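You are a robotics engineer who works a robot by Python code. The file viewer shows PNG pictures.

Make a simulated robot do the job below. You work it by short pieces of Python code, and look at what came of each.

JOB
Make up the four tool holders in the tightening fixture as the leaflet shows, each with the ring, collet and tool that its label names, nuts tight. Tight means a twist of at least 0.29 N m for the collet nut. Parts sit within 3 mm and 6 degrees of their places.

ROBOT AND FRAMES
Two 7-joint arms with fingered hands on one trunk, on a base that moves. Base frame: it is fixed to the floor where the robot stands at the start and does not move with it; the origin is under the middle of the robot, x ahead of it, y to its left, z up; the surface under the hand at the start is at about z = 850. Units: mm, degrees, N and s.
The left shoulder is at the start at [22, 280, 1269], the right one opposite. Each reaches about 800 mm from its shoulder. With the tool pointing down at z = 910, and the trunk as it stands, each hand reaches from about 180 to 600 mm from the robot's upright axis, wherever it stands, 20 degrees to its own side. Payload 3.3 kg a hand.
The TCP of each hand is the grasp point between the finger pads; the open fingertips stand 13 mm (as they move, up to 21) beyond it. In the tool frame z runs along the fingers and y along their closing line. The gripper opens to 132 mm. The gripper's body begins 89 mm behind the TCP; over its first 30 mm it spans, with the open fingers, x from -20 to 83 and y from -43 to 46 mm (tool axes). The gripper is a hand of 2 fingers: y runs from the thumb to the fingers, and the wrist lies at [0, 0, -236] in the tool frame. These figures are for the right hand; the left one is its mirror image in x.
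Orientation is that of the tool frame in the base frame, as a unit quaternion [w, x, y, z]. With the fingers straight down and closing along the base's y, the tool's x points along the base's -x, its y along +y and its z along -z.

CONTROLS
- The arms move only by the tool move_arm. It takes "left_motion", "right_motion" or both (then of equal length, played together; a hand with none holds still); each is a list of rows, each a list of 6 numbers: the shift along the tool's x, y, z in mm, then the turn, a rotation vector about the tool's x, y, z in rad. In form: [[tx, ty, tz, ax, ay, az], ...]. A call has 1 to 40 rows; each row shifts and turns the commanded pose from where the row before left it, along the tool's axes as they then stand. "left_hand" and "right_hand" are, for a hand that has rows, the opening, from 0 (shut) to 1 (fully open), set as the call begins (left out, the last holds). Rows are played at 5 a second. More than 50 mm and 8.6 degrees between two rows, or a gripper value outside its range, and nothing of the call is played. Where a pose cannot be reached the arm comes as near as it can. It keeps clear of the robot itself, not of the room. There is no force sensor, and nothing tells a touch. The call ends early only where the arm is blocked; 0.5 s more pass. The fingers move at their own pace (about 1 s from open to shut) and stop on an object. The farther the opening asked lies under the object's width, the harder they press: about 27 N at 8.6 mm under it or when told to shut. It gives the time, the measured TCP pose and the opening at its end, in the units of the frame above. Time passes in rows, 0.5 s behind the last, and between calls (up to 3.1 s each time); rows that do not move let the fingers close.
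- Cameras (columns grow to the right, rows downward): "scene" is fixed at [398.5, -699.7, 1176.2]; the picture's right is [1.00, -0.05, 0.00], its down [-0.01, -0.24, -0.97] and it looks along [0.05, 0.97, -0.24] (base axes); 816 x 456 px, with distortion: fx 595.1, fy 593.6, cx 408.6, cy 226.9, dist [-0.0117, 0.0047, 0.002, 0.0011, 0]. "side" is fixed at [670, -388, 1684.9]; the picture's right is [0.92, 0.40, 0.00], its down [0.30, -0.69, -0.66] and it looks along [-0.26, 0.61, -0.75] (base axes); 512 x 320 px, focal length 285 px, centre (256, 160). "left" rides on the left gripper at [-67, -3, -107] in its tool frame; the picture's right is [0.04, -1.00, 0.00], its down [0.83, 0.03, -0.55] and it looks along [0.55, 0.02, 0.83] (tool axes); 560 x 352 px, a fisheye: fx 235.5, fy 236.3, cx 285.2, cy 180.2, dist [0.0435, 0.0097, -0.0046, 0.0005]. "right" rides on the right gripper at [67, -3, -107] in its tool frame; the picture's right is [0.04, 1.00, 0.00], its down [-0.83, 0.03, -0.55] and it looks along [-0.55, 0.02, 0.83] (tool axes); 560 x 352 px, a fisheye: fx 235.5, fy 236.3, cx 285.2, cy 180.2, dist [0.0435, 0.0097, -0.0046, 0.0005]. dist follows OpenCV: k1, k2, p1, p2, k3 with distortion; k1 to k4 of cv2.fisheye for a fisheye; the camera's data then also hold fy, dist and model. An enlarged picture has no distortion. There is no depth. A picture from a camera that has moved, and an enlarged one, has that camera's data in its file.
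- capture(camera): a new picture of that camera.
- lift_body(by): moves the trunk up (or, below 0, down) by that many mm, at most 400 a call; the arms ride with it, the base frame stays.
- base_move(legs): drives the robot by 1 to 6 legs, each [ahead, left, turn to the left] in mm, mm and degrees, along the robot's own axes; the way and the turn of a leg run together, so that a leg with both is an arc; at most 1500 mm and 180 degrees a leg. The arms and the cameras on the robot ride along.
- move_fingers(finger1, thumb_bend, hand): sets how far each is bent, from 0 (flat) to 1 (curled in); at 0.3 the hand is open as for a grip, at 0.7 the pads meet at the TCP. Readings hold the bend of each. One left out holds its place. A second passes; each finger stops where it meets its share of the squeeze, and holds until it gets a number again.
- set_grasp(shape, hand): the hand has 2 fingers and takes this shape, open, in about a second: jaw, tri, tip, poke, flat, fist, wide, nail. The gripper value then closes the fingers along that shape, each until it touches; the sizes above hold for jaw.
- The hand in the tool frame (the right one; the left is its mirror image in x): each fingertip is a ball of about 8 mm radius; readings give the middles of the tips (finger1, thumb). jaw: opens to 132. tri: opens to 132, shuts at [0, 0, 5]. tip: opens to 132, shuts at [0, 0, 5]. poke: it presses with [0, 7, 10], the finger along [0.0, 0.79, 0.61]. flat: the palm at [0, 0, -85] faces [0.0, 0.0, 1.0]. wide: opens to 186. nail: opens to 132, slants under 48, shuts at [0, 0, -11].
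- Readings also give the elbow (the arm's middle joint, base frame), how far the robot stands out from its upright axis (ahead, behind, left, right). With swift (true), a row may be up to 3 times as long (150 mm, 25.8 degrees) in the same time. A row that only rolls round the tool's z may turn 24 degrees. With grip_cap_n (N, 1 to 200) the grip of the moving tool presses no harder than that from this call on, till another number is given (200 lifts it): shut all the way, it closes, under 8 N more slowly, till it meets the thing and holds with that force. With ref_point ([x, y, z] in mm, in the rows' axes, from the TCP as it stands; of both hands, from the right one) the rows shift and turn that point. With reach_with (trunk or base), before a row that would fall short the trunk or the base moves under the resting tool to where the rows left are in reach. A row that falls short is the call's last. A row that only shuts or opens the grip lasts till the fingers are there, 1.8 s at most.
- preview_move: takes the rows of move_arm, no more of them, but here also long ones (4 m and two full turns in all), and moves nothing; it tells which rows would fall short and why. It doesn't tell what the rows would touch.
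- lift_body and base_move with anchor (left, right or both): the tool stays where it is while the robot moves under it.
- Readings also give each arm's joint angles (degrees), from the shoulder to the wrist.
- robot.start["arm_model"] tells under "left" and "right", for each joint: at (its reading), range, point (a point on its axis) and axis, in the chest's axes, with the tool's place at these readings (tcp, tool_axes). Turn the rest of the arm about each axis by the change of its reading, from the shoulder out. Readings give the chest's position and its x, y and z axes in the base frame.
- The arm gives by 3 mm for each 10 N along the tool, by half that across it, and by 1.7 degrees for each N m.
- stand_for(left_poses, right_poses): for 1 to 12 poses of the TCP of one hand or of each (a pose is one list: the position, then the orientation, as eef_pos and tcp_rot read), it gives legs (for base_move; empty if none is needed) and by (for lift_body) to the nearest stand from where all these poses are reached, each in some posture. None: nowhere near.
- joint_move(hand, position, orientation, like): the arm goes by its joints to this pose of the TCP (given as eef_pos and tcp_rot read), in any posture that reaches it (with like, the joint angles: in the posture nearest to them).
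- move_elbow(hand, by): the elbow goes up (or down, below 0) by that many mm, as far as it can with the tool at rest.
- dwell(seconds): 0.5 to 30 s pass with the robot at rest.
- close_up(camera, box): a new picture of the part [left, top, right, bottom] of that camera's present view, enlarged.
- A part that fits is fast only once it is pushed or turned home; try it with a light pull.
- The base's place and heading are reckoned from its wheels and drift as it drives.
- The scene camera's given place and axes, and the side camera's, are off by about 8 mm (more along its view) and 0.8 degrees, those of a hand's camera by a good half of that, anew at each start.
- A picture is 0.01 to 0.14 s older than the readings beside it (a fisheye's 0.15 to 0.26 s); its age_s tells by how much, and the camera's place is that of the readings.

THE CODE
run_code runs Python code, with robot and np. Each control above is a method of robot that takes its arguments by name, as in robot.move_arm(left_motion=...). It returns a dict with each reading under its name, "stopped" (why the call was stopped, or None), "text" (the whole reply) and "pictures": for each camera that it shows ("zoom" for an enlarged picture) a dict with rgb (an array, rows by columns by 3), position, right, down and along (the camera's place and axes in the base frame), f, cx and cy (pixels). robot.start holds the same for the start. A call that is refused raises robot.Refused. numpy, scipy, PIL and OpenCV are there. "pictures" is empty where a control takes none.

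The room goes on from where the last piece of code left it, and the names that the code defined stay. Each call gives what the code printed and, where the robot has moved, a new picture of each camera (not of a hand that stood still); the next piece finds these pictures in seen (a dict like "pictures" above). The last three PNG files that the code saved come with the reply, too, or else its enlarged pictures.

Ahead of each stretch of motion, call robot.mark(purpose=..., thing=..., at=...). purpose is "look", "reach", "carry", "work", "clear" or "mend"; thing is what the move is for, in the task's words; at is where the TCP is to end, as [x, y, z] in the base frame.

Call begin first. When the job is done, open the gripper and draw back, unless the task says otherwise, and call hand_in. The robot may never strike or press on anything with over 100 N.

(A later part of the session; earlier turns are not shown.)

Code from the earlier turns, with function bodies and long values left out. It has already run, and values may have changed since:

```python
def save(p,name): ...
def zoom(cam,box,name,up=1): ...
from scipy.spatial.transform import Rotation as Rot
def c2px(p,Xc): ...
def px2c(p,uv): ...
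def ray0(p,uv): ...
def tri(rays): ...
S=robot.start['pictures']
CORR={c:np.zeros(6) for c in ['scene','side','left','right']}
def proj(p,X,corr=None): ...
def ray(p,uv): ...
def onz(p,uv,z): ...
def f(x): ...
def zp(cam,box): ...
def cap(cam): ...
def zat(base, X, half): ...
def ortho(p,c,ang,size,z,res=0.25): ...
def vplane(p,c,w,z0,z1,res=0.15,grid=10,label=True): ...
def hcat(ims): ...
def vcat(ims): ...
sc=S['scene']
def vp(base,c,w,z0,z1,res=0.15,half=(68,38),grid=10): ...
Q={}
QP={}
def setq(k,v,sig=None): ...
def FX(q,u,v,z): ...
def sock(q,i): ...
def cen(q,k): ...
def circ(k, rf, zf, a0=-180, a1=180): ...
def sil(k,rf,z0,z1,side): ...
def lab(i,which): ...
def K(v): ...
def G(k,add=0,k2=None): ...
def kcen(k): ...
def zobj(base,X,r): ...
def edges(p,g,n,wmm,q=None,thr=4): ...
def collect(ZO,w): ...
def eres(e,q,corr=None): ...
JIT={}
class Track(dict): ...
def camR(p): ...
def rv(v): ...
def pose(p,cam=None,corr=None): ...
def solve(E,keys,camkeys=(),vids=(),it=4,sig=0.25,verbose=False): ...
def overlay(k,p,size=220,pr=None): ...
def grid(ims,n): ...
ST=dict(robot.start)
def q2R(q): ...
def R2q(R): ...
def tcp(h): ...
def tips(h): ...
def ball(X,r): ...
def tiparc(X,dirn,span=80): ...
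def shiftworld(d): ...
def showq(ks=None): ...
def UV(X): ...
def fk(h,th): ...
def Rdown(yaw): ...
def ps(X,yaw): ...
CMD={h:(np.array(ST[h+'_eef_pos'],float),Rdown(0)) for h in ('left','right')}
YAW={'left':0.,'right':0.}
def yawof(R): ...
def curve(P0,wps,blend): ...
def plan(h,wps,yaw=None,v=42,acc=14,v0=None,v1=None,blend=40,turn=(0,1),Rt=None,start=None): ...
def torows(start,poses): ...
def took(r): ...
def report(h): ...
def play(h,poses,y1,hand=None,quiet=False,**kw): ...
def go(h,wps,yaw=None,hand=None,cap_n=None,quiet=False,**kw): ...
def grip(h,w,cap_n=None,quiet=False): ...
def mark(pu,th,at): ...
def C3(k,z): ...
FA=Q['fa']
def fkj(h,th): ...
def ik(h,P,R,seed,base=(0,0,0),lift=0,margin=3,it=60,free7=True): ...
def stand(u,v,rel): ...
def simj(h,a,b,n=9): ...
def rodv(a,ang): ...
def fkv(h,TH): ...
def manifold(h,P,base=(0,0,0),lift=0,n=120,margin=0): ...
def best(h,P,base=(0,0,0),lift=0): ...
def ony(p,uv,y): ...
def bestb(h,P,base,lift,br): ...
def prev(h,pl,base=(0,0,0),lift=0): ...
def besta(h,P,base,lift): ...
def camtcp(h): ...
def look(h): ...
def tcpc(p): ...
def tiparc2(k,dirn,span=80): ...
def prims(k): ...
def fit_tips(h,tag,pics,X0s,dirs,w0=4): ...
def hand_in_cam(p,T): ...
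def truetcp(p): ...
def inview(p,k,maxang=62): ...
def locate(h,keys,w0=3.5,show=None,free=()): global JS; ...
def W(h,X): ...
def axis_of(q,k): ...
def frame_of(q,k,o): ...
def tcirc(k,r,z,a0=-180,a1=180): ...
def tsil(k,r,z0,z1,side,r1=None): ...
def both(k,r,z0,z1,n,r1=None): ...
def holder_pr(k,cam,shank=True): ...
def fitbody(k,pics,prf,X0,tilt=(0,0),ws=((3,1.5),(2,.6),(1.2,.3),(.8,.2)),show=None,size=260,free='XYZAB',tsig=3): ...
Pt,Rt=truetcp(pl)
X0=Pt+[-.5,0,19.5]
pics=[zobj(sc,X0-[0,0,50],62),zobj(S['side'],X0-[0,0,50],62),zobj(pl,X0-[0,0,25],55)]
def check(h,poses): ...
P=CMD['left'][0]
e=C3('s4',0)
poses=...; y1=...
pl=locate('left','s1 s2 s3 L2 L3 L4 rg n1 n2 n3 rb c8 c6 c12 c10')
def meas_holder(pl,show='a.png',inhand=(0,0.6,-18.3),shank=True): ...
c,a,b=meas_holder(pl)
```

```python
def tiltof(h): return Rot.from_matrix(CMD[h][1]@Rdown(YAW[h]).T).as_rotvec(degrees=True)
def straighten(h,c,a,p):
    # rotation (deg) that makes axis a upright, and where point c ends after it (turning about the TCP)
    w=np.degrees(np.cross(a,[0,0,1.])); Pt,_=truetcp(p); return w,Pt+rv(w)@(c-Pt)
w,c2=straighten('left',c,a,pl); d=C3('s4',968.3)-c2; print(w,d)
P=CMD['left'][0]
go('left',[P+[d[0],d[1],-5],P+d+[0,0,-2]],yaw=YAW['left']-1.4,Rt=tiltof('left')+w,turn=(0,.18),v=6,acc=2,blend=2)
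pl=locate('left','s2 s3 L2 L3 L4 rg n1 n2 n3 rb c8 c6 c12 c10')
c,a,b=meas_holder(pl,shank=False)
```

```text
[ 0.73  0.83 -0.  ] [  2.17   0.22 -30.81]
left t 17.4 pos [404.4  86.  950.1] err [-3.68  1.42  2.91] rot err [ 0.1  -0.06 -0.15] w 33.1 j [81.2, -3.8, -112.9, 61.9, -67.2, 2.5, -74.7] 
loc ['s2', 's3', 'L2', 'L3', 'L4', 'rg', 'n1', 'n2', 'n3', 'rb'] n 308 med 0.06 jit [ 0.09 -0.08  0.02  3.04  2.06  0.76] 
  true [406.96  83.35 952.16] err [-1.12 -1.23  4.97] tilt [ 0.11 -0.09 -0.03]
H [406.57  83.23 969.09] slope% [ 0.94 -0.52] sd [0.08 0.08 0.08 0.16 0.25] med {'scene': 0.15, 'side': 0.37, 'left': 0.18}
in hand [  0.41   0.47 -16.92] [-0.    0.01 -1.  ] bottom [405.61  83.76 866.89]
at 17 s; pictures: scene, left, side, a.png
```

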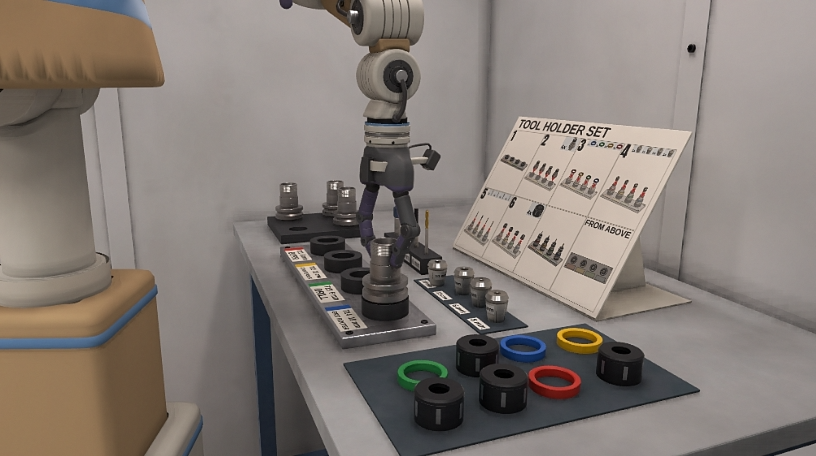

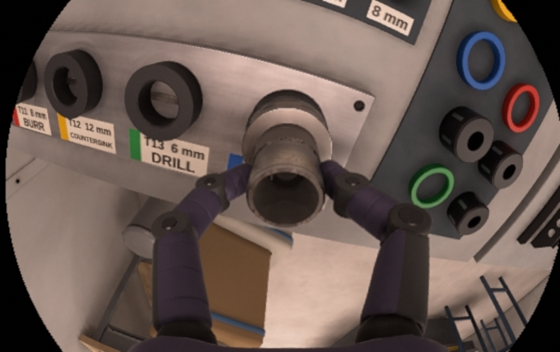

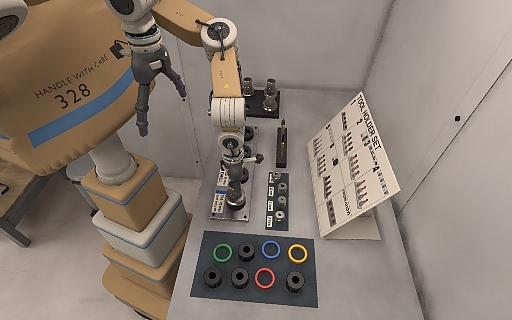

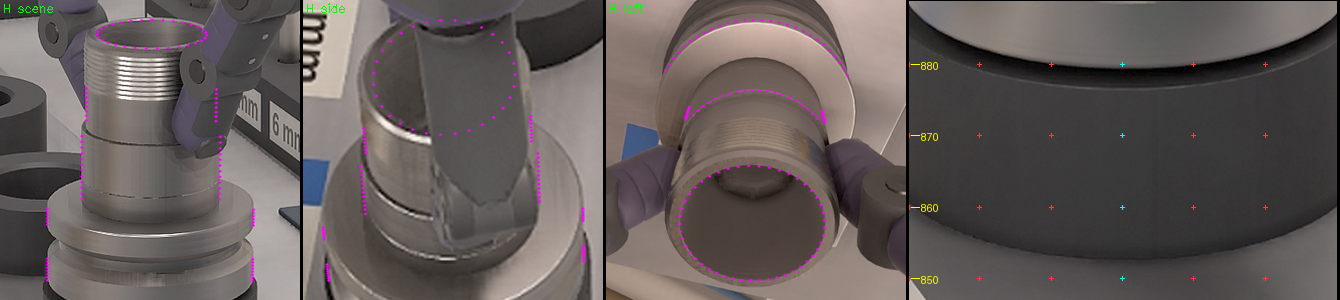

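```python
mark('work','tool holder',C3('s4',950))
P=CMD['left'][0]
go('left',[P+[-.6,1.0,-5]],v=2.5,acc=2)
pl=locate('left','s2 s3 L2 L3 L4 rg n1 n2 n3 rb c8 c6 c12 c10')
c,a,b=meas_holder(pl,shank=False,inhand=(0.3,.5,-17))
save(vp(sc,cen(Q,'s4'),90,865,905,0.08),'b.png')
```

```text
left t 18.3 pos [405.6  85.5 949.3] err [-1.88 -0.08  7.11] rot err [ 0.14 -0.17 -0.01] w 33.6 j [81.0, -3.7, -113.0, 61.8, -66.9, 2.4, -74.9] 
loc ['s2', 's3', 'L2', 'L3', 'L4', 'rg', 'n1', 'n2', 'n3', 'rb'] n 305 med 0.06 jit [ 0.04 -0.18 -0.02  2.22  3.19  0.42] 
  true [406.5   83.83 950.94] err [-0.98 -1.75  8.76] tilt [ 0.04 -0.21 -0.02]
H [406.17  83.97 969.11] slope% [0.33 0.03] sd [0.07 0.07 0.08 0.14 0.22] med {'scene': 0.07, 'side': 0.32, 'left': 0.12}
in hand [  0.19   0.62 -18.16] [-0.    0.02 -1.  ] bottom [405.84  83.94 866.91]
at 18 s; pictures: scene, side, a.png, b.png
```

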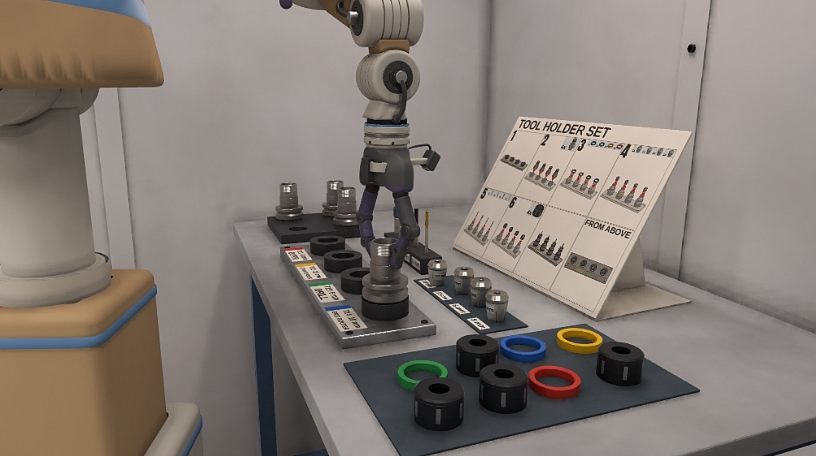

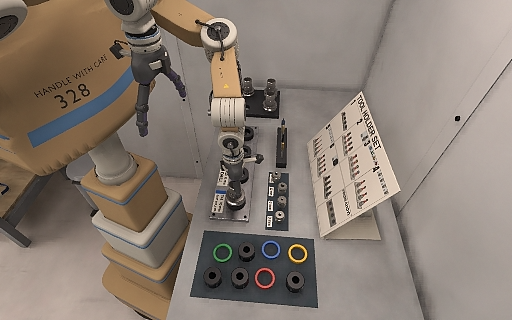

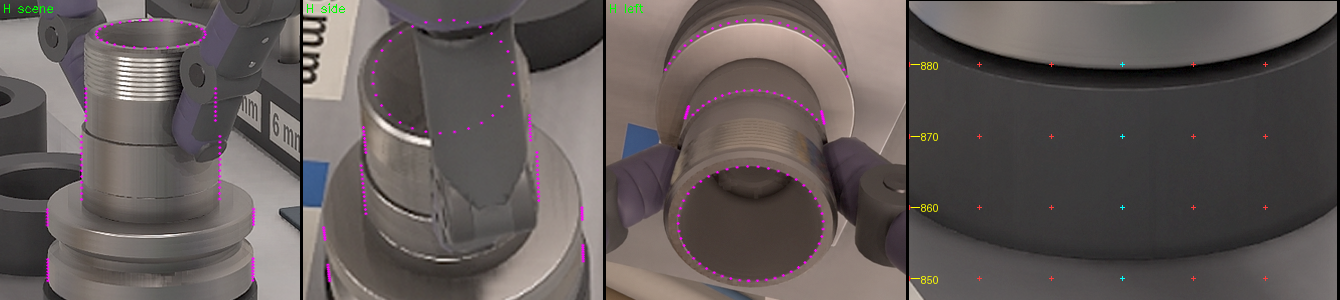

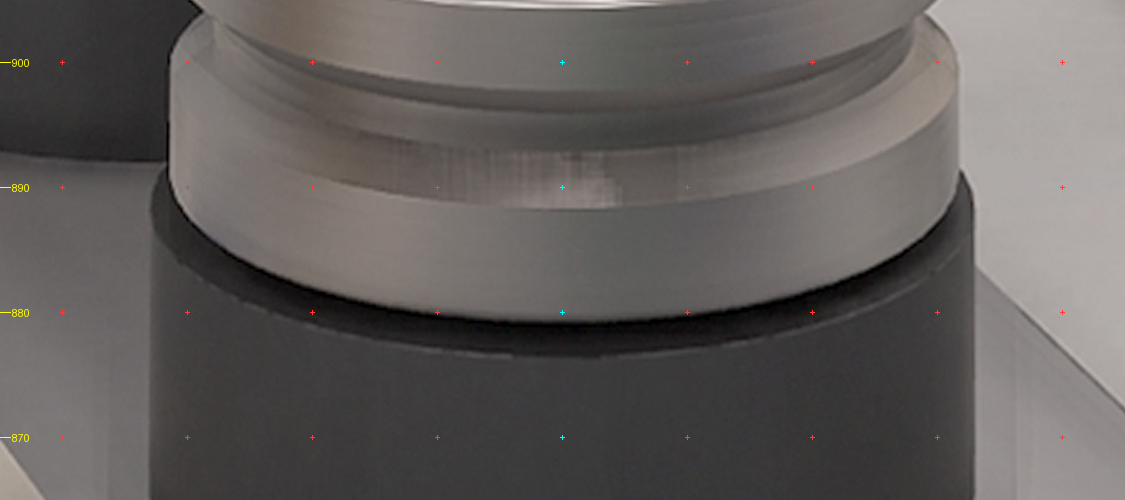

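```python
PLACED={}
def release(h,w,up=3,thing='',at=None):
    mark('clear',thing,at if at is not None else CMD[h][0]+[0,0,up])
    P,R=CMD[h]; play(h,[(P+[0,0,up*.6],R),(P+[0,0,up],R)],YAW[h],w,quiet=True)
def over(h,dst,zs,zend=None):
    P=CMD[h][0]; return [np.r_[P[:2],zs],np.r_[dst[:2],zend or zs],np.array(dst,float)]
release('left',0.53,4,'tool holder')
print(ST['left_width'])
Y=FA+20
dst=C3('h2',936)-[-2,-1,4.5]
mark('reach','tool holder',C3('h2',936))
go('left',over('left',dst,1012,1000),yaw=Y,Rt=[0,0,0],blend=[25,30],turn=(.1,.8))
pl=locate('left','h2 h3 h4 s1 s2 L1 L2')
print(C3('h2',936)-truetcp(pl)[0])
X0=C3('s4',969); c,a,ims=fitbody('H',[zobj(sc,X0-[0,0,45],62),zobj(S['side'],X0-[0,0,45],62)],lambda k,cam:holder_pr(k,cam,False),X0,show='a.png')
```

```text
55.4
left t 23.7 pos [324.2 602.2 933.2] err [-3.48  0.31  1.7 ] rot err [ 0.25 -0.03  0.04] w 69.4 j [81.3, 64.7, -123.8, 62.5, -50.0, 14.0, -136.9] 
loc ['h2', 'h3', 'h4', 's1', 's2', 'L1', 'L2'] n 179 med 0.07 jit [-0.02 -0.15 -0.08  1.01  2.79  1.57] 
  true [325.75 601.71 933.54] err [-1.93 -0.18  2.04] tilt [ 0.22 -0.14  0.04]
[-0.07 -0.82  2.46]
H [406.09  83.95 969.09] slope% [0.07 0.24] sd [0.08 0.15 0.11 0.16 0.34] med {'scene': 0.07, 'side': 0.1}
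at 24 s; pictures: scene, left, side, a.png
```

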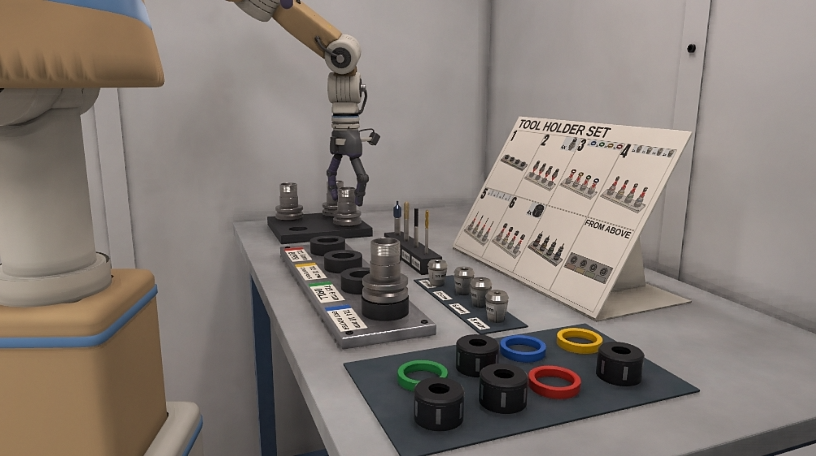

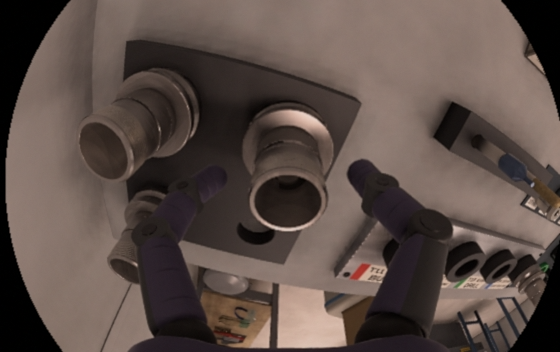

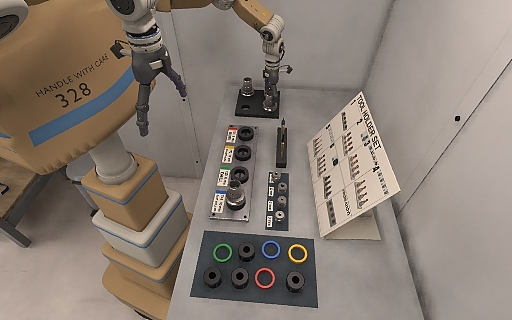

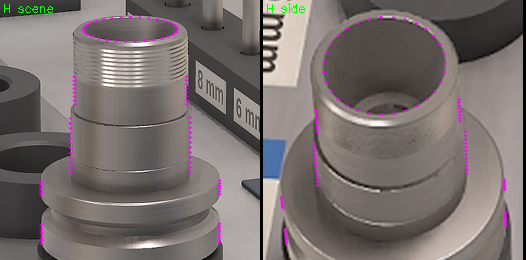

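```python
def close_at(h,X,cap_n=None):
    P,R=CMD[h]; Pn=W(h,X); r=play(h,[(Pn,R)],YAW[h],quiet=True) if np.linalg.norm(Pn-P)>1.0 else None
    grip(h,0.0,cap_n)
def carry_holder(sk):
    mark('carry','tool holder',C3(sk,951))
    P=CMD['left'][0]; e=C3(sk,0)-[-2.5,-.5,0]
    wps=[np.r_[P[:2],992],np.r_[e[:2],992],np.r_[e[:2],979]]
    poses,y1=plan('left',wps,v=34,acc=7,blend=[28,12],v0=3)
    play('left',poses,y1)
close_at('left',C3('h2',935))
carry_holder('s3')
pl=locate('left','s1 s2 L1 L2 L3 L4 rg n1 c8 c6 c12 c10')
c,a,b=meas_holder(pl); print(C3('s3',Q['zs']))
```

```text
left t 26.4 pos [324.3 600.1 934.2] err [-3.31 -0.97  1.24] rot err [ 0.25 -0.03 -0.1 ] w 33.1 j [81.7, 64.9, -123.7, 63.2, -50.4, 13.6, -136.7] 
left t 30.4 pos [369.7 190.1 982.2] err [-3.36  1.08  3.2 ] rot err [-0.11 -0.04  0.15] w 33.4 j [85.3, 21.5, -108.5, 95.6, -70.2, -6.6, -67.5] 
loc ['s1', 's2', 'L1', 'L2', 'L3', 'L4', 'rg', 'n1', 'c8', 'c6'] n 163 med 0.17 jit [ 0.13 -0.28 -0.33  3.94  2.95  1.82] 
  true [371.11 186.99 981.62] err [-1.94 -2.03  2.62] tilt [0.45 0.05 0.28]
H [371.06 188.53 999.15] slope% [0.1  1.35] sd [0.08 0.11 0.1  0.17 0.28] med {'scene': 0.13, 'side': 0.4, 'left': 0.3}
in hand [ -1.     1.34 -17.51] [-0.01  0.02 -1.  ] bottom [370.96 187.15 896.96]
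[370.56 188.52 888.87]
at 30 s; pictures: scene, left, side, a.png
```

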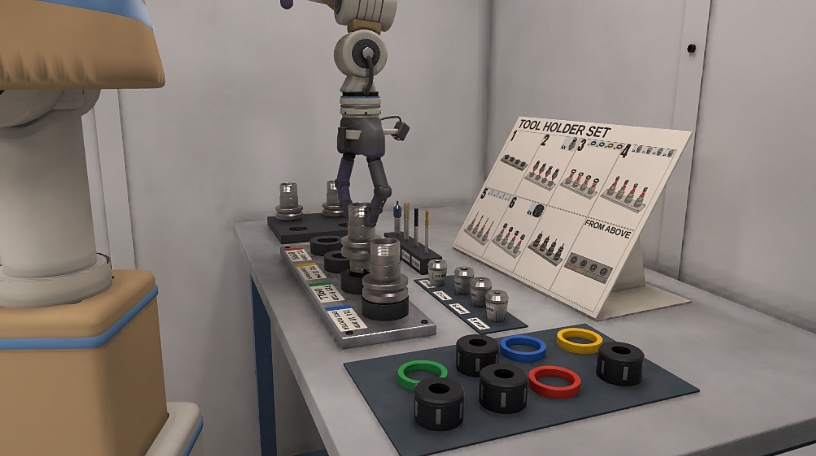

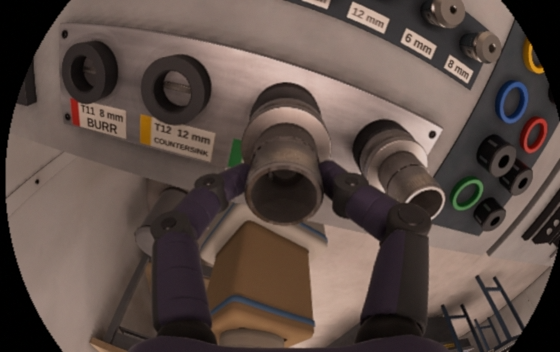

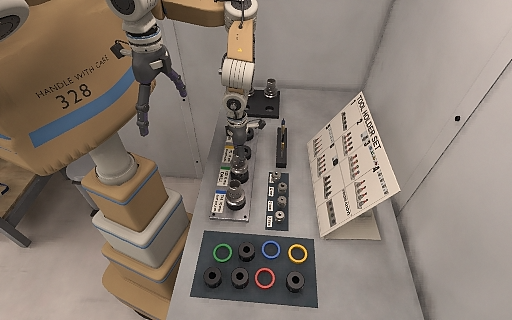

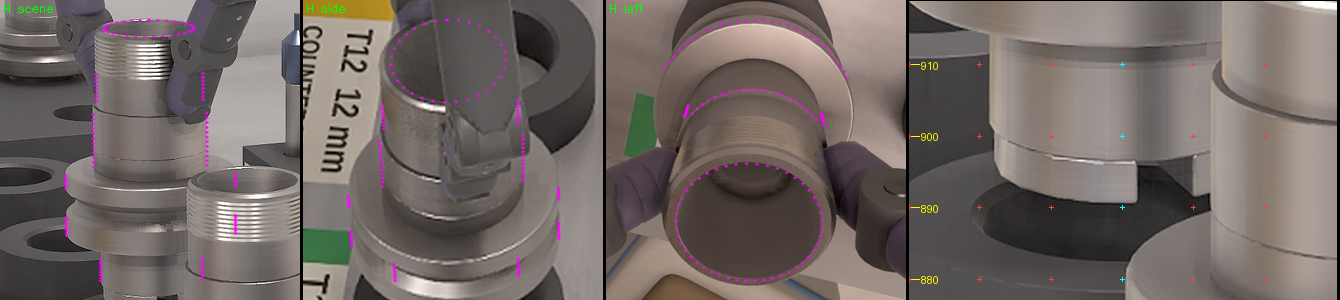

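```python
def recentre(h,vids):
    m=np.mean([JIT[v] for v in vids],0); m[:3]*=0.0; CORR[h]=CORR[h]+m
    JIT.setdefault(h+'0',np.zeros(6))
    for v in JIT:
        if v.startswith(h): JIT[v]=JIT[v]-m
print({k:v for k,v in JIT.items()})
recentre('left',[v for v in JIT if v.startswith('left')][1:-1])
JIT.pop(pl['vid'])
pl=locate('left','s1 s2 L1 L2 L3 L4 rg n1 c8 c6 c12 c10',show='b.png')
c,a,b=meas_holder(pl); print(C3('s3',Q['zs']))
```

```text
{'left2': array([-0.01, -0.09,  0.02,  0.55,  0.87,  2.46]), 'right2': array([-0.05,  0.03, -0.02,  0.85,  0.44, -0.15]), 'left3': array([ 0.02, -0.1 ,  0.08,  1.83,  4.23, -0.38]), 'left6': array([ 0.1 , -0.07, -0.02,  2.67,  0.63,  2.21]), 'left7': array([-0.04, -0.09, -0.  ,  2.16,  3.13,  0.79]), 'left8': array([ 0.09, -0.08,  0.02,  3.04,  2.06,  0.76]), 'left9': array([ 0.04, -0.18, -0.02,  2.22,  3.19,  0.42]), 'left11': array([-0.02, -0.15, -0.08,  1.01,  2.79,  1.57]), 'left14': array([ 0.13, -0.28, -0.33,  3.94,  2.95,  1.82])}
loc ['s1', 's2', 'L1', 'L2', 'L3', 'L4', 'rg', 'n1', 'c8', 'c6'] n 252 med 0.05 jit [-0.09 -0.02 -0.01  0.94  0.9  -1.  ] 
  true [371.05 187.26 983.86] err [-2.   -1.75  4.86] tilt [0.   0.   0.16]
H [370.51 188.36 999.64] slope% [-0.78  1.03] sd [0.07 0.08 0.1  0.14 0.25] med {'scene': 0.12, 'side': 0.39, 'left': 0.15}
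in hand [ -0.26   1.19 -15.79] [-0.    0.01 -1.  ] bottom [371.31 187.31 897.45]
[370.56 188.52 888.87]
at 30 s; pictures: b.png, a.png
```

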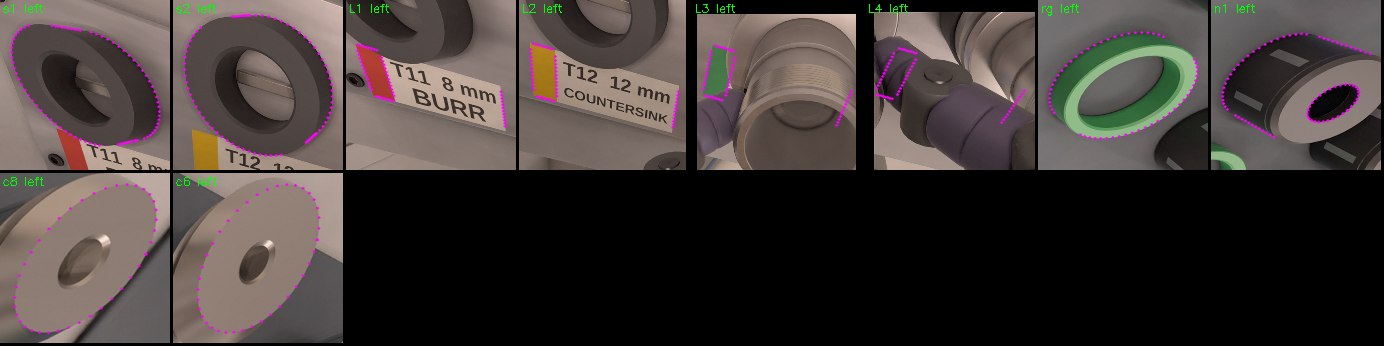

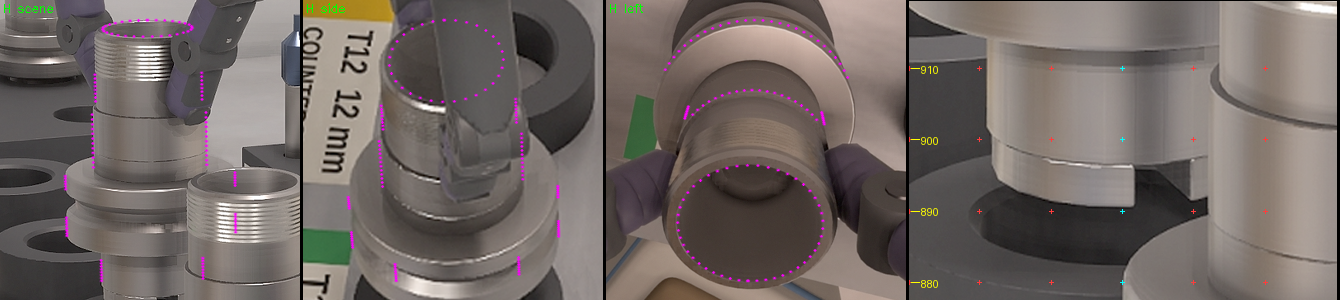

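```python
def seat_holder(sk,c,a,pl,dyaw=-1.2):
    w=0.7*np.degrees(np.cross(a,[0,0,1.])); Pt,_=truetcp(pl); b=c-a*102.2; b2=Pt+rv(w)@(b-Pt); d=C3(sk,866.9)-b2; print(w,d)
    P=CMD['left'][0]
    go('left',[P+[d[0],d[1],-5],P+d+[0,0,-6]],yaw=YAW['left']+dyaw,Rt=tiltof('left')+w,turn=(0,.16),v=6,acc=2,blend=2)
seat_holder('s3',c,a,pl)
pl=locate('left','s1 s2 L1 L2 rg n1 c8 c6 c12 c10')
c,a,b=meas_holder(pl,shank=False,inhand=(0,1,-17.5))
```

```text
[ 0.41  0.31 -0.  ] [ -0.28   0.59 -30.55]
left t 32.4 pos [369.8 188.2 950.4] err [-2.98 -1.41  7.95] rot err [-0.2  -0.24 -0.21] w 33.7 j [81.5, 19.9, -110.7, 90.3, -66.7, -8.4, -72.5] 
loc ['s1', 's2', 'L1', 'L2', 'rg', 'n1', 'c8'] n 213 med 0.08 jit [ 0.01 -0.06  0.01 -0.12  0.16  1.43] 
  true [371.33 187.03 951.73] err [-1.45 -2.58  9.28] tilt [-0.1  -0.38 -0.22]
H [370.93 188.01 969.18] slope% [ 0.46 -0.22] sd [0.07 0.08 0.09 0.18 0.26] med {'scene': 0.1, 'side': 0.35, 'left': 0.14}
in hand [ -0.35   1.09 -17.45] [-0.01 -0.   -1.  ] bottom [370.45 188.24 866.98]
at 32 s; pictures: scene, left, side, a.png
```

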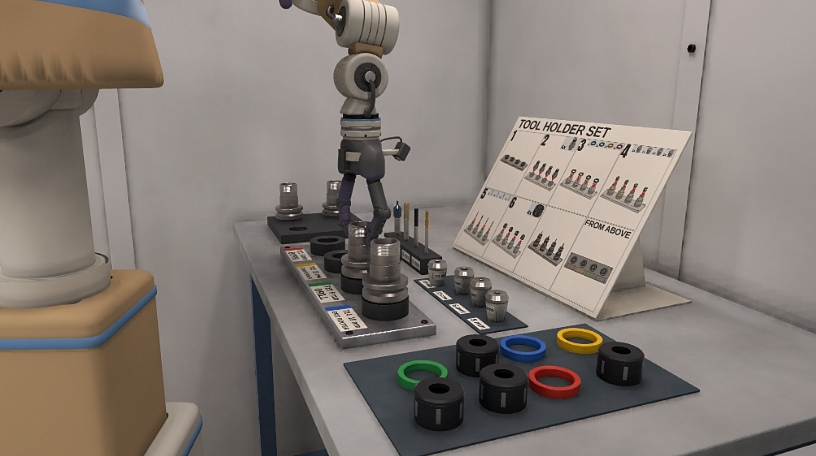

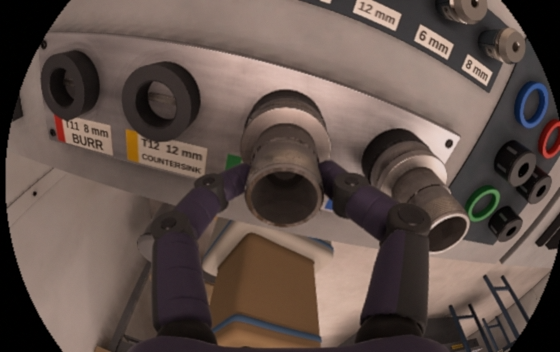

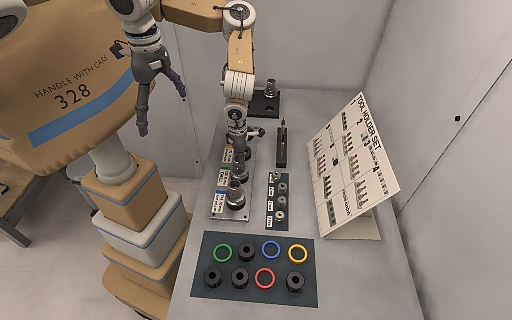

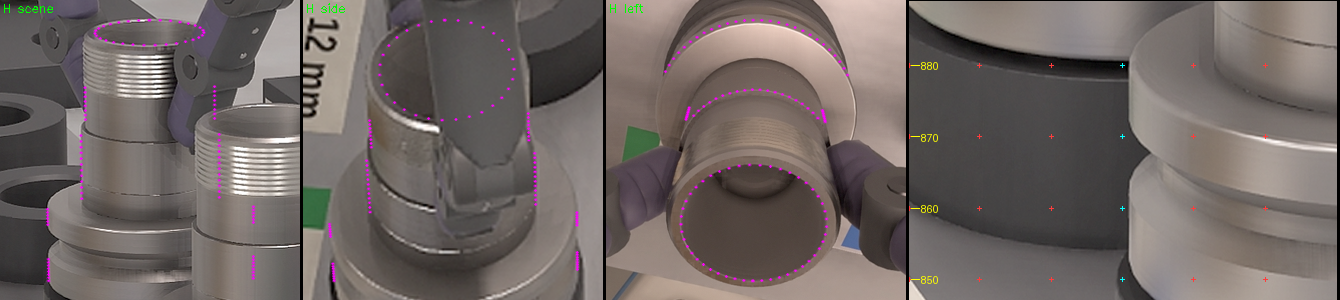

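```python
def fetch_holder(hk,sk,keys):
    release('left',0.53,5,'tool holder')
    dst=C3(hk,935)-[-2,-.5,2.5]
    mark('reach','tool holder',C3(hk,935))
    poses,y1=plan('left',over('left',dst,1012,1000),yaw=Y,Rt=[0,0,0],blend=[25,30],turn=(.1,.8))
    assert check('left',poses)
    play('left',poses,y1)
    pl=locate('left',keys); d=C3(hk,935)-truetcp(pl)[0]; print(d); assert np.linalg.norm(d)<5
    close_at('left',C3(hk,935))
    prev('left',[(C3(hk,992),Y),(C3(sk,992),Y),(C3(sk,945),Y)])
fetch_holder('h4','s2','h4 h3 s1 s2 L1 t12 t10')
```

```text
left t 37.9 pos [294.  695.6 934.7] err [-1.61 -0.29  2.2 ] rot err [ 0.04 -0.11 -0.07] w 70.0 j [70.2, 58.6, -128.2, 28.9, -45.5, 38.5, -150.8] 
loc ['h4', 'h3', 's1', 's2', 'L1', 't12'] n 174 med 0.09 jit [-0.1  -0.21  0.01 -0.11 -2.55  1.87] 
  true [295.52 694.74 934.57] err [-0.09 -1.15  2.07] tilt [0.01 0.02 0.01]
[-1.91  0.65  0.43]
left t 40.3 pos [290.7 694.8 933.2] err [-3.   -1.74  0.27] rot err [-0.11 -0.04 -0.1 ] w 33.6 j [70.0, 58.8, -128.2, 28.9, -45.3, 38.6, -150.9] 
   every row is in reach
at 40 s; pictures: scene, left, side, 401_zoom.png, 402_zoom.png, 403_zoom.png
```

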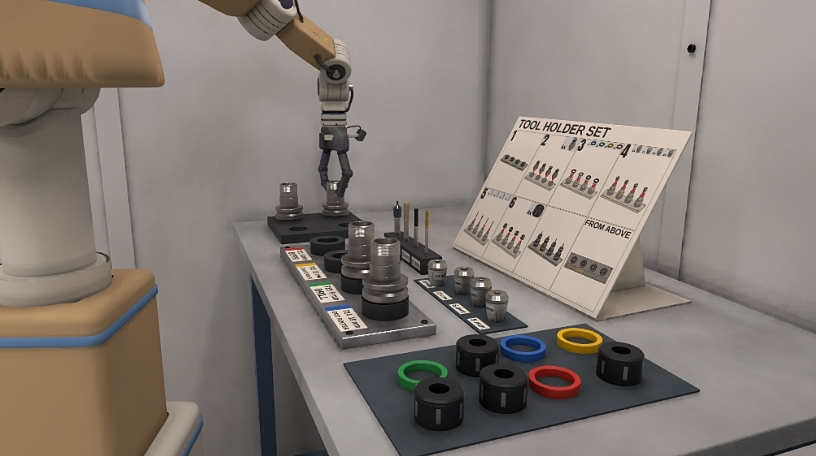

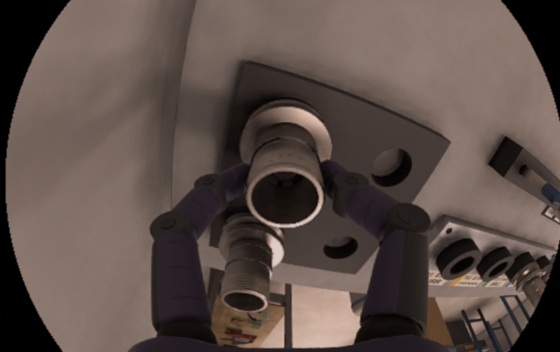

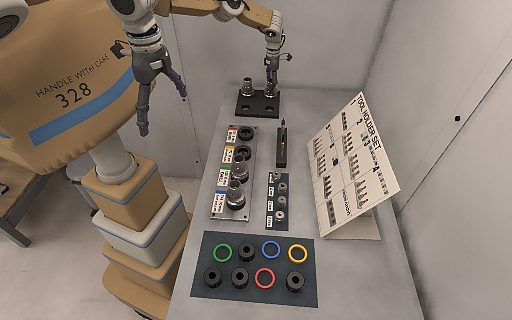

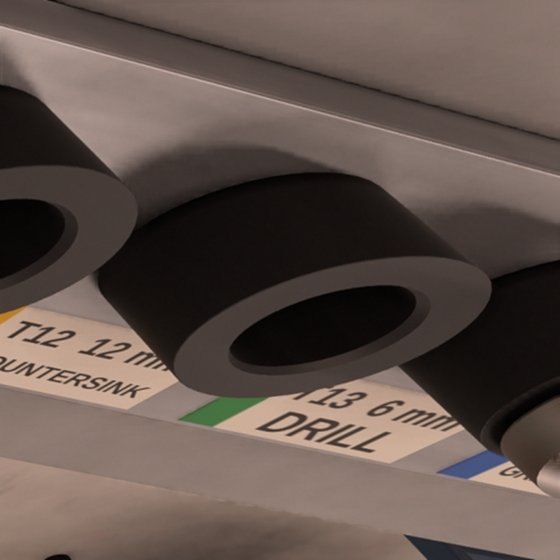

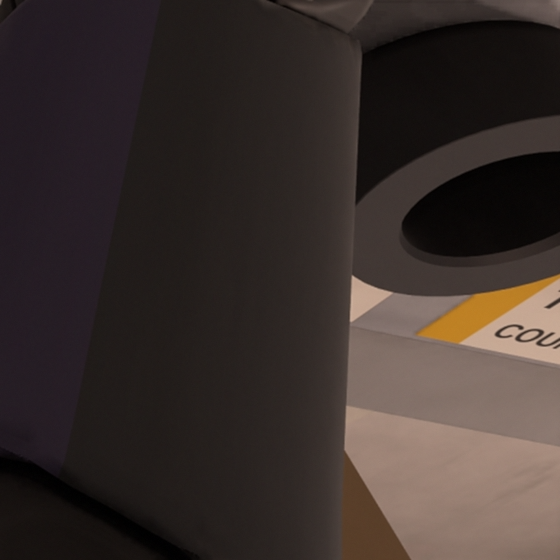

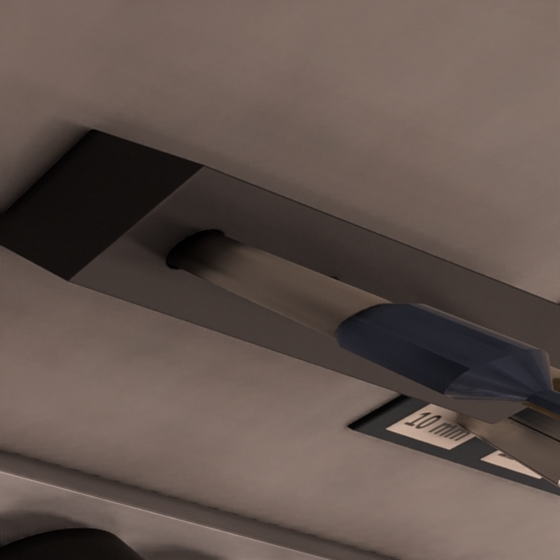

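```python
carry_holder('s2')
pl=locate('left','s1 L1 L2 c8 c6 c12 c10 t8 t10 t12 rg')
c,a,b=meas_holder(pl,inhand=(0,1,-17)); print(C3('s2',Q['zs']))
```

```text
left t 45.1 pos [334.5 293.7 980.9] err [-3.2   0.52  1.9 ] rot err [-0.11 -0.04 -0.07] w 32.9 j [87.7, 42.2, -113.0, 109.9, -67.3, -10.0, -75.1] 
loc ['s1', 'L1', 'L2', 'c8', 'c6', 'c12', 'c10', 'rg'] n 166 med 0.04 jit [ 0.11 -0.07 -0.02 -0.01 -0.18  1.58] 
  true [335.59 291.68 981.2 ] err [-2.11 -1.5   2.2 ] tilt [-0.02  0.    0.06]
H [336.33 293.89 998.42] slope% [1.61 2.15] sd [0.08 0.1  0.1  0.15 0.27] med {'scene': 0.06, 'side': 0.42, 'left': 0.19}
in hand [ -1.95   1.25 -17.22] [-0.03  0.01 -1.  ] bottom [334.69 291.7  896.26]
[335.2  292.68 888.87]
at 45 s; pictures: scene, left, side, a.png
```

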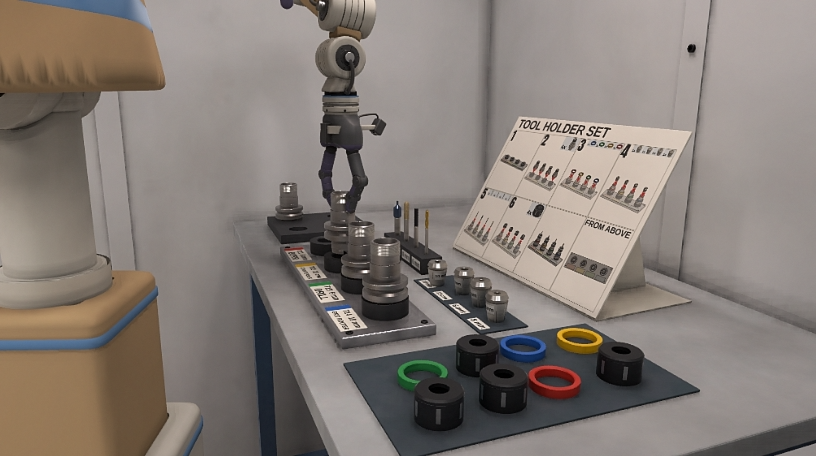

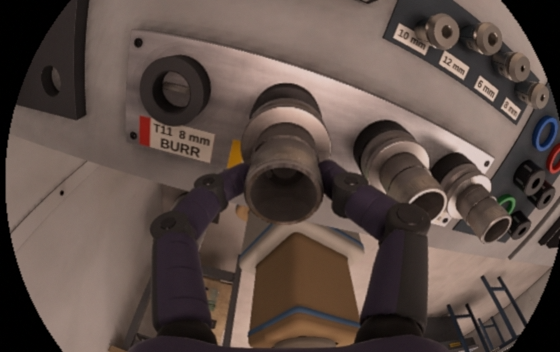

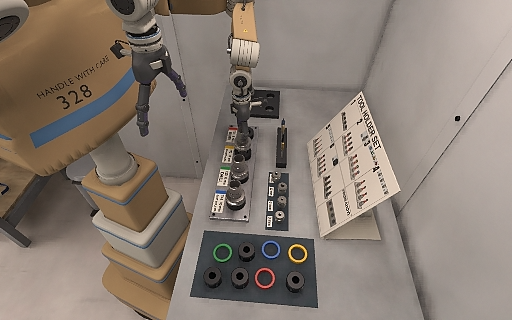

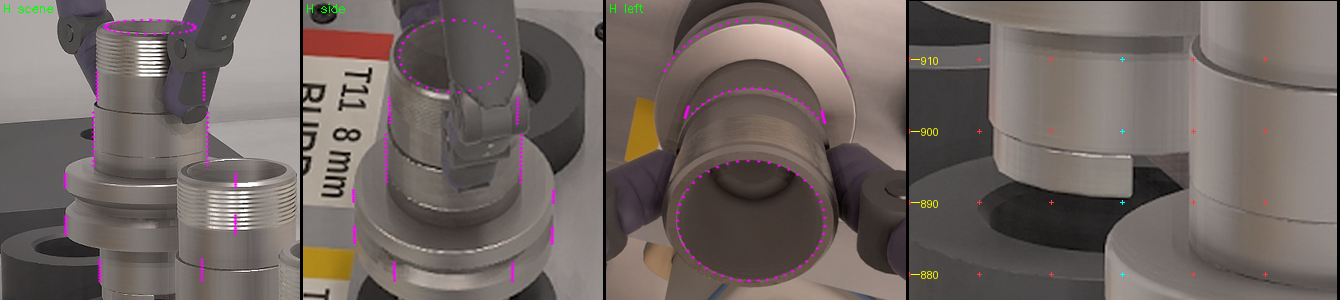

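```python
seat_holder('s2',c,a,pl,-1.5)
pl=locate('left','s1 L1 c8 c6 c12 c10 rg')
c,a,b=meas_holder(pl,shank=False,inhand=(-1,1,-17.5))
```

```text
[ 0.86 -0.64  0.  ] [ -0.45  -0.29 -29.36]
left t 47.1 pos [333.8 291.7 950.3] err [-3.45 -1.19  6.66] rot err [-0.28 -0.01  0.09] w 33.7 j [83.1, 40.5, -114.4, 105.9, -63.6, -13.8, -78.9] 
loc ['s1', 'L1', 'c6', 'c12', 'c10', 'rg'] n 137 med 0.06 jit [ 0.07  0.02  0.05 -0.67  0.1   0.34] 
  true [335.1  290.88 951.14] err [-2.15 -2.01  7.5 ] tilt [-0.16 -0.18  0.17]
H [335.24 292.72 969.05] slope% [0.26 0.61] sd [0.07 0.08 0.08 0.17 0.27] med {'scene': 0.06, 'side': 0.37, 'left': 0.13}
in hand [ -1.57   1.39 -17.88] [-0.02  0.   -1.  ] bottom [334.98 292.1  866.85]
at 47 s; pictures: scene, left, side, a.png
```

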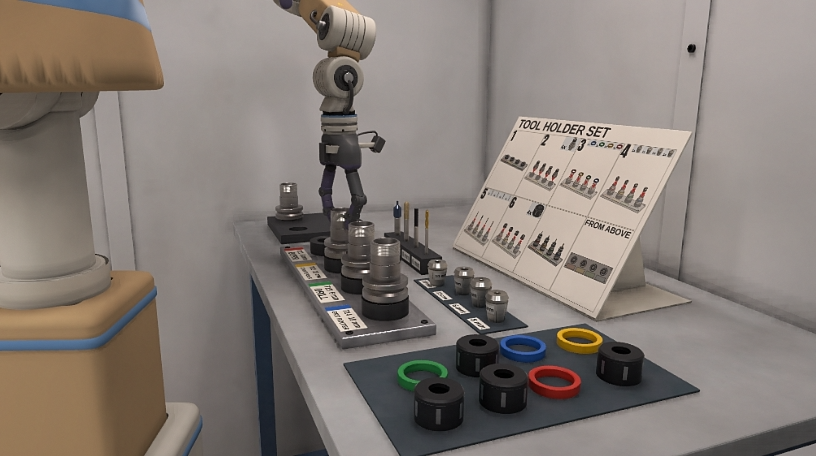

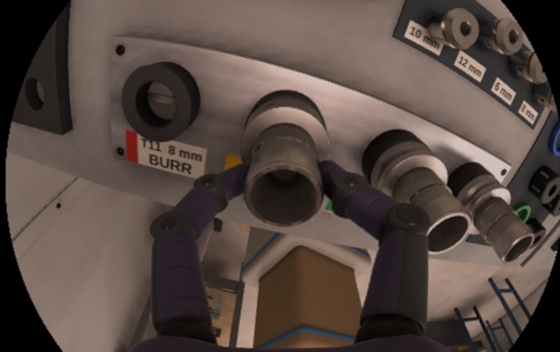

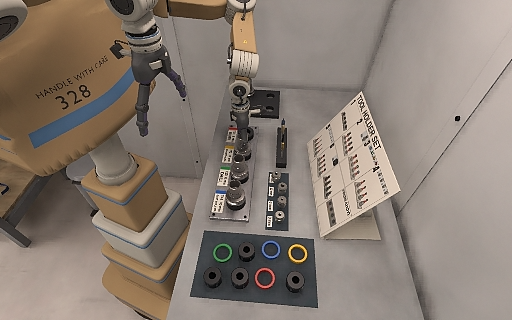

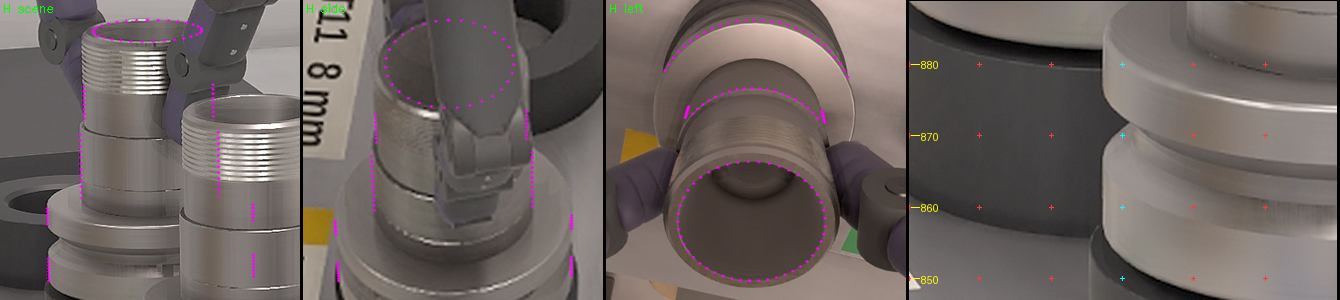

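```python
save(np.zeros((8,8,3),np.uint8),'a.png')
fetch_holder('h3','s1','h3 s1 L1 L2 L3 t12')
P=CMD['left'][0]; e=C3('s1',0)-[-2.5,-.5,0]
assert check('left',plan('left',[np.r_[P[:2],992],np.r_[e[:2],992],np.r_[e[:2],979],np.r_[e[:2],942]],v=34,acc=7,blend=[28,12,1],v0=3)[0])
carry_holder('s1')
pl=locate('left','L2 c8 c6 c12 c10 t6 t8 t10 t12 s2 s3 s4 rg')
c,a,b=meas_holder(pl,inhand=(0,1,-17)); print(C3('s1',Q['zs']))
```

```text
left t 51.5 pos [186.3 661.2 935.5] err [-5.1   0.64  3.  ] rot err [-0.22 -0.08  0.04] w 69.4 j [80.3, 87.5, -124.7, 74.1, -46.5, 10.7, -150.2] 
loc ['h3', 's1', 'L1', 'L2', 'L3'] n 153 med 0.08 jit [-0.02 -0.03 -0.05  0.52 -0.49  1.03] 
  true [189.09 659.87 934.56] err [-2.32 -0.69  2.06] tilt [-0.21 -0.1   0.12]
[0.32 0.19 0.44]
left t 53.6 pos [186.8 660.9 935.1] err [-4.6   0.34  2.6 ] rot err [-0.15  0.07  0.15] w 33.2 j [80.2, 87.5, -124.7, 74.2, -46.4, 10.6, -150.2] 
   every row is in reach
left t 57.1 pos [298.2 397.1 980.1] err [-4.15 -0.25  1.1 ] rot err [-0.11 -0.04  0.15] w 33.2 j [85.5, 63.7, -111.4, 112.9, -66.9, -11.7, -93.9] 
loc ['L2', 'c12', 'c10', 't6', 's2', 's3', 's4', 'rg'] n 130 med 0.08 jit [-0.09 -0.09 -0.   -0.8  -0.4  -0.04] 
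  true [300.49 396.52 981.42] err [-1.86 -0.82  2.42] tilt [-0.15 -0.02  0.16]
H [299.87 397.23 997.91] slope% [-0.89  0.84] sd [0.08 0.1  0.08 0.15 0.28] med {'scene': 0.08, 'side': 0.34, 'left': 0.19}
in hand [  0.06   0.89 -16.49] [ 0.    0.01 -1.  ] bottom [300.78 396.37 895.72]
[299.85 396.85 888.87]
at 57 s; pictures: scene, left, side, a.png
```

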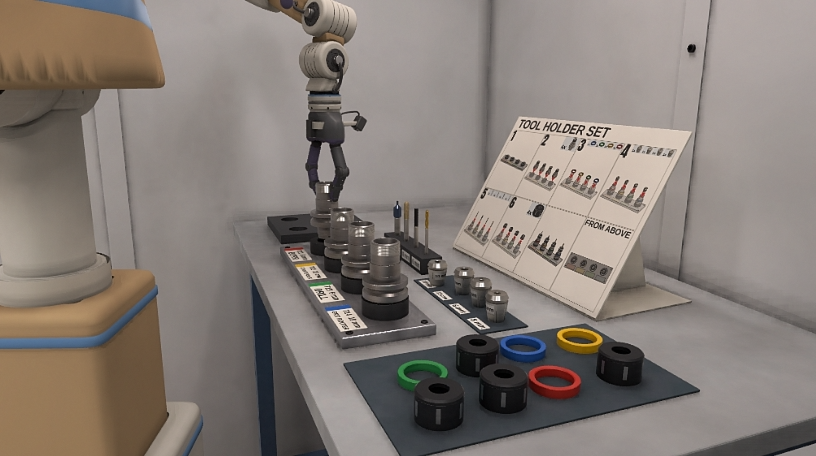

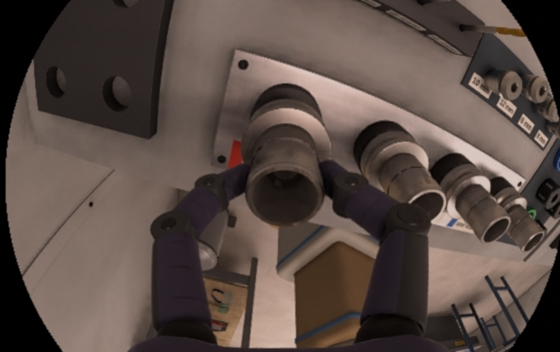

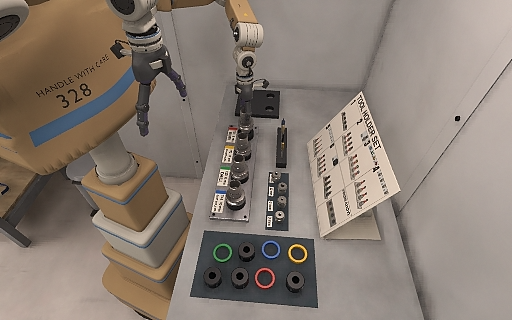

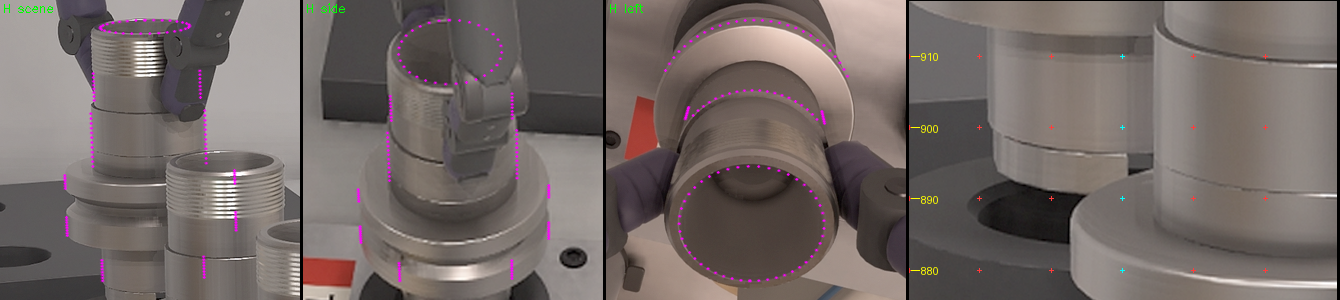

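```python
seat_holder('s1',c,a,pl,-1.2)
pl=locate('left','L2 c8 c6 c12 c10 t6 t8 t10 t12 s2 s3 s4 rg')
c,a,b=meas_holder(pl,shank=False,inhand=(0,1,-17.5))
```

```text
[ 0.34  0.36 -0.  ] [ -0.4   -0.03 -28.82]
left t 58.9 pos [298.  397.8 950.2] err [-3.94  0.48  6.02] rot err [-0.12  0.08  0.01] w 33.3 j [81.4, 61.0, -113.8, 107.9, -61.3, -13.3, -98.0] 
loc ['L2', 'c10', 't6', 's2', 's3', 's4', 'rg'] n 112 med 0.16 jit [-0.15  0.14  0.1  -1.1  -1.5   1.39] 
  true [300.01 396.26 950.25] err [-1.93 -1.06  6.07] tilt [-0.44 -0.09  0.1 ]
H [299.49 397.25 968.89] slope% [-0.05  0.68] sd [0.1  0.1  0.1  0.21 0.29] med {'scene': 0.08, 'side': 0.22, 'left': 0.45}
in hand [ -0.1    1.13 -18.64] [ 0.    0.01 -1.  ] bottom [299.54 396.56 866.69]
at 59 s; pictures: scene, left, side, a.png
```

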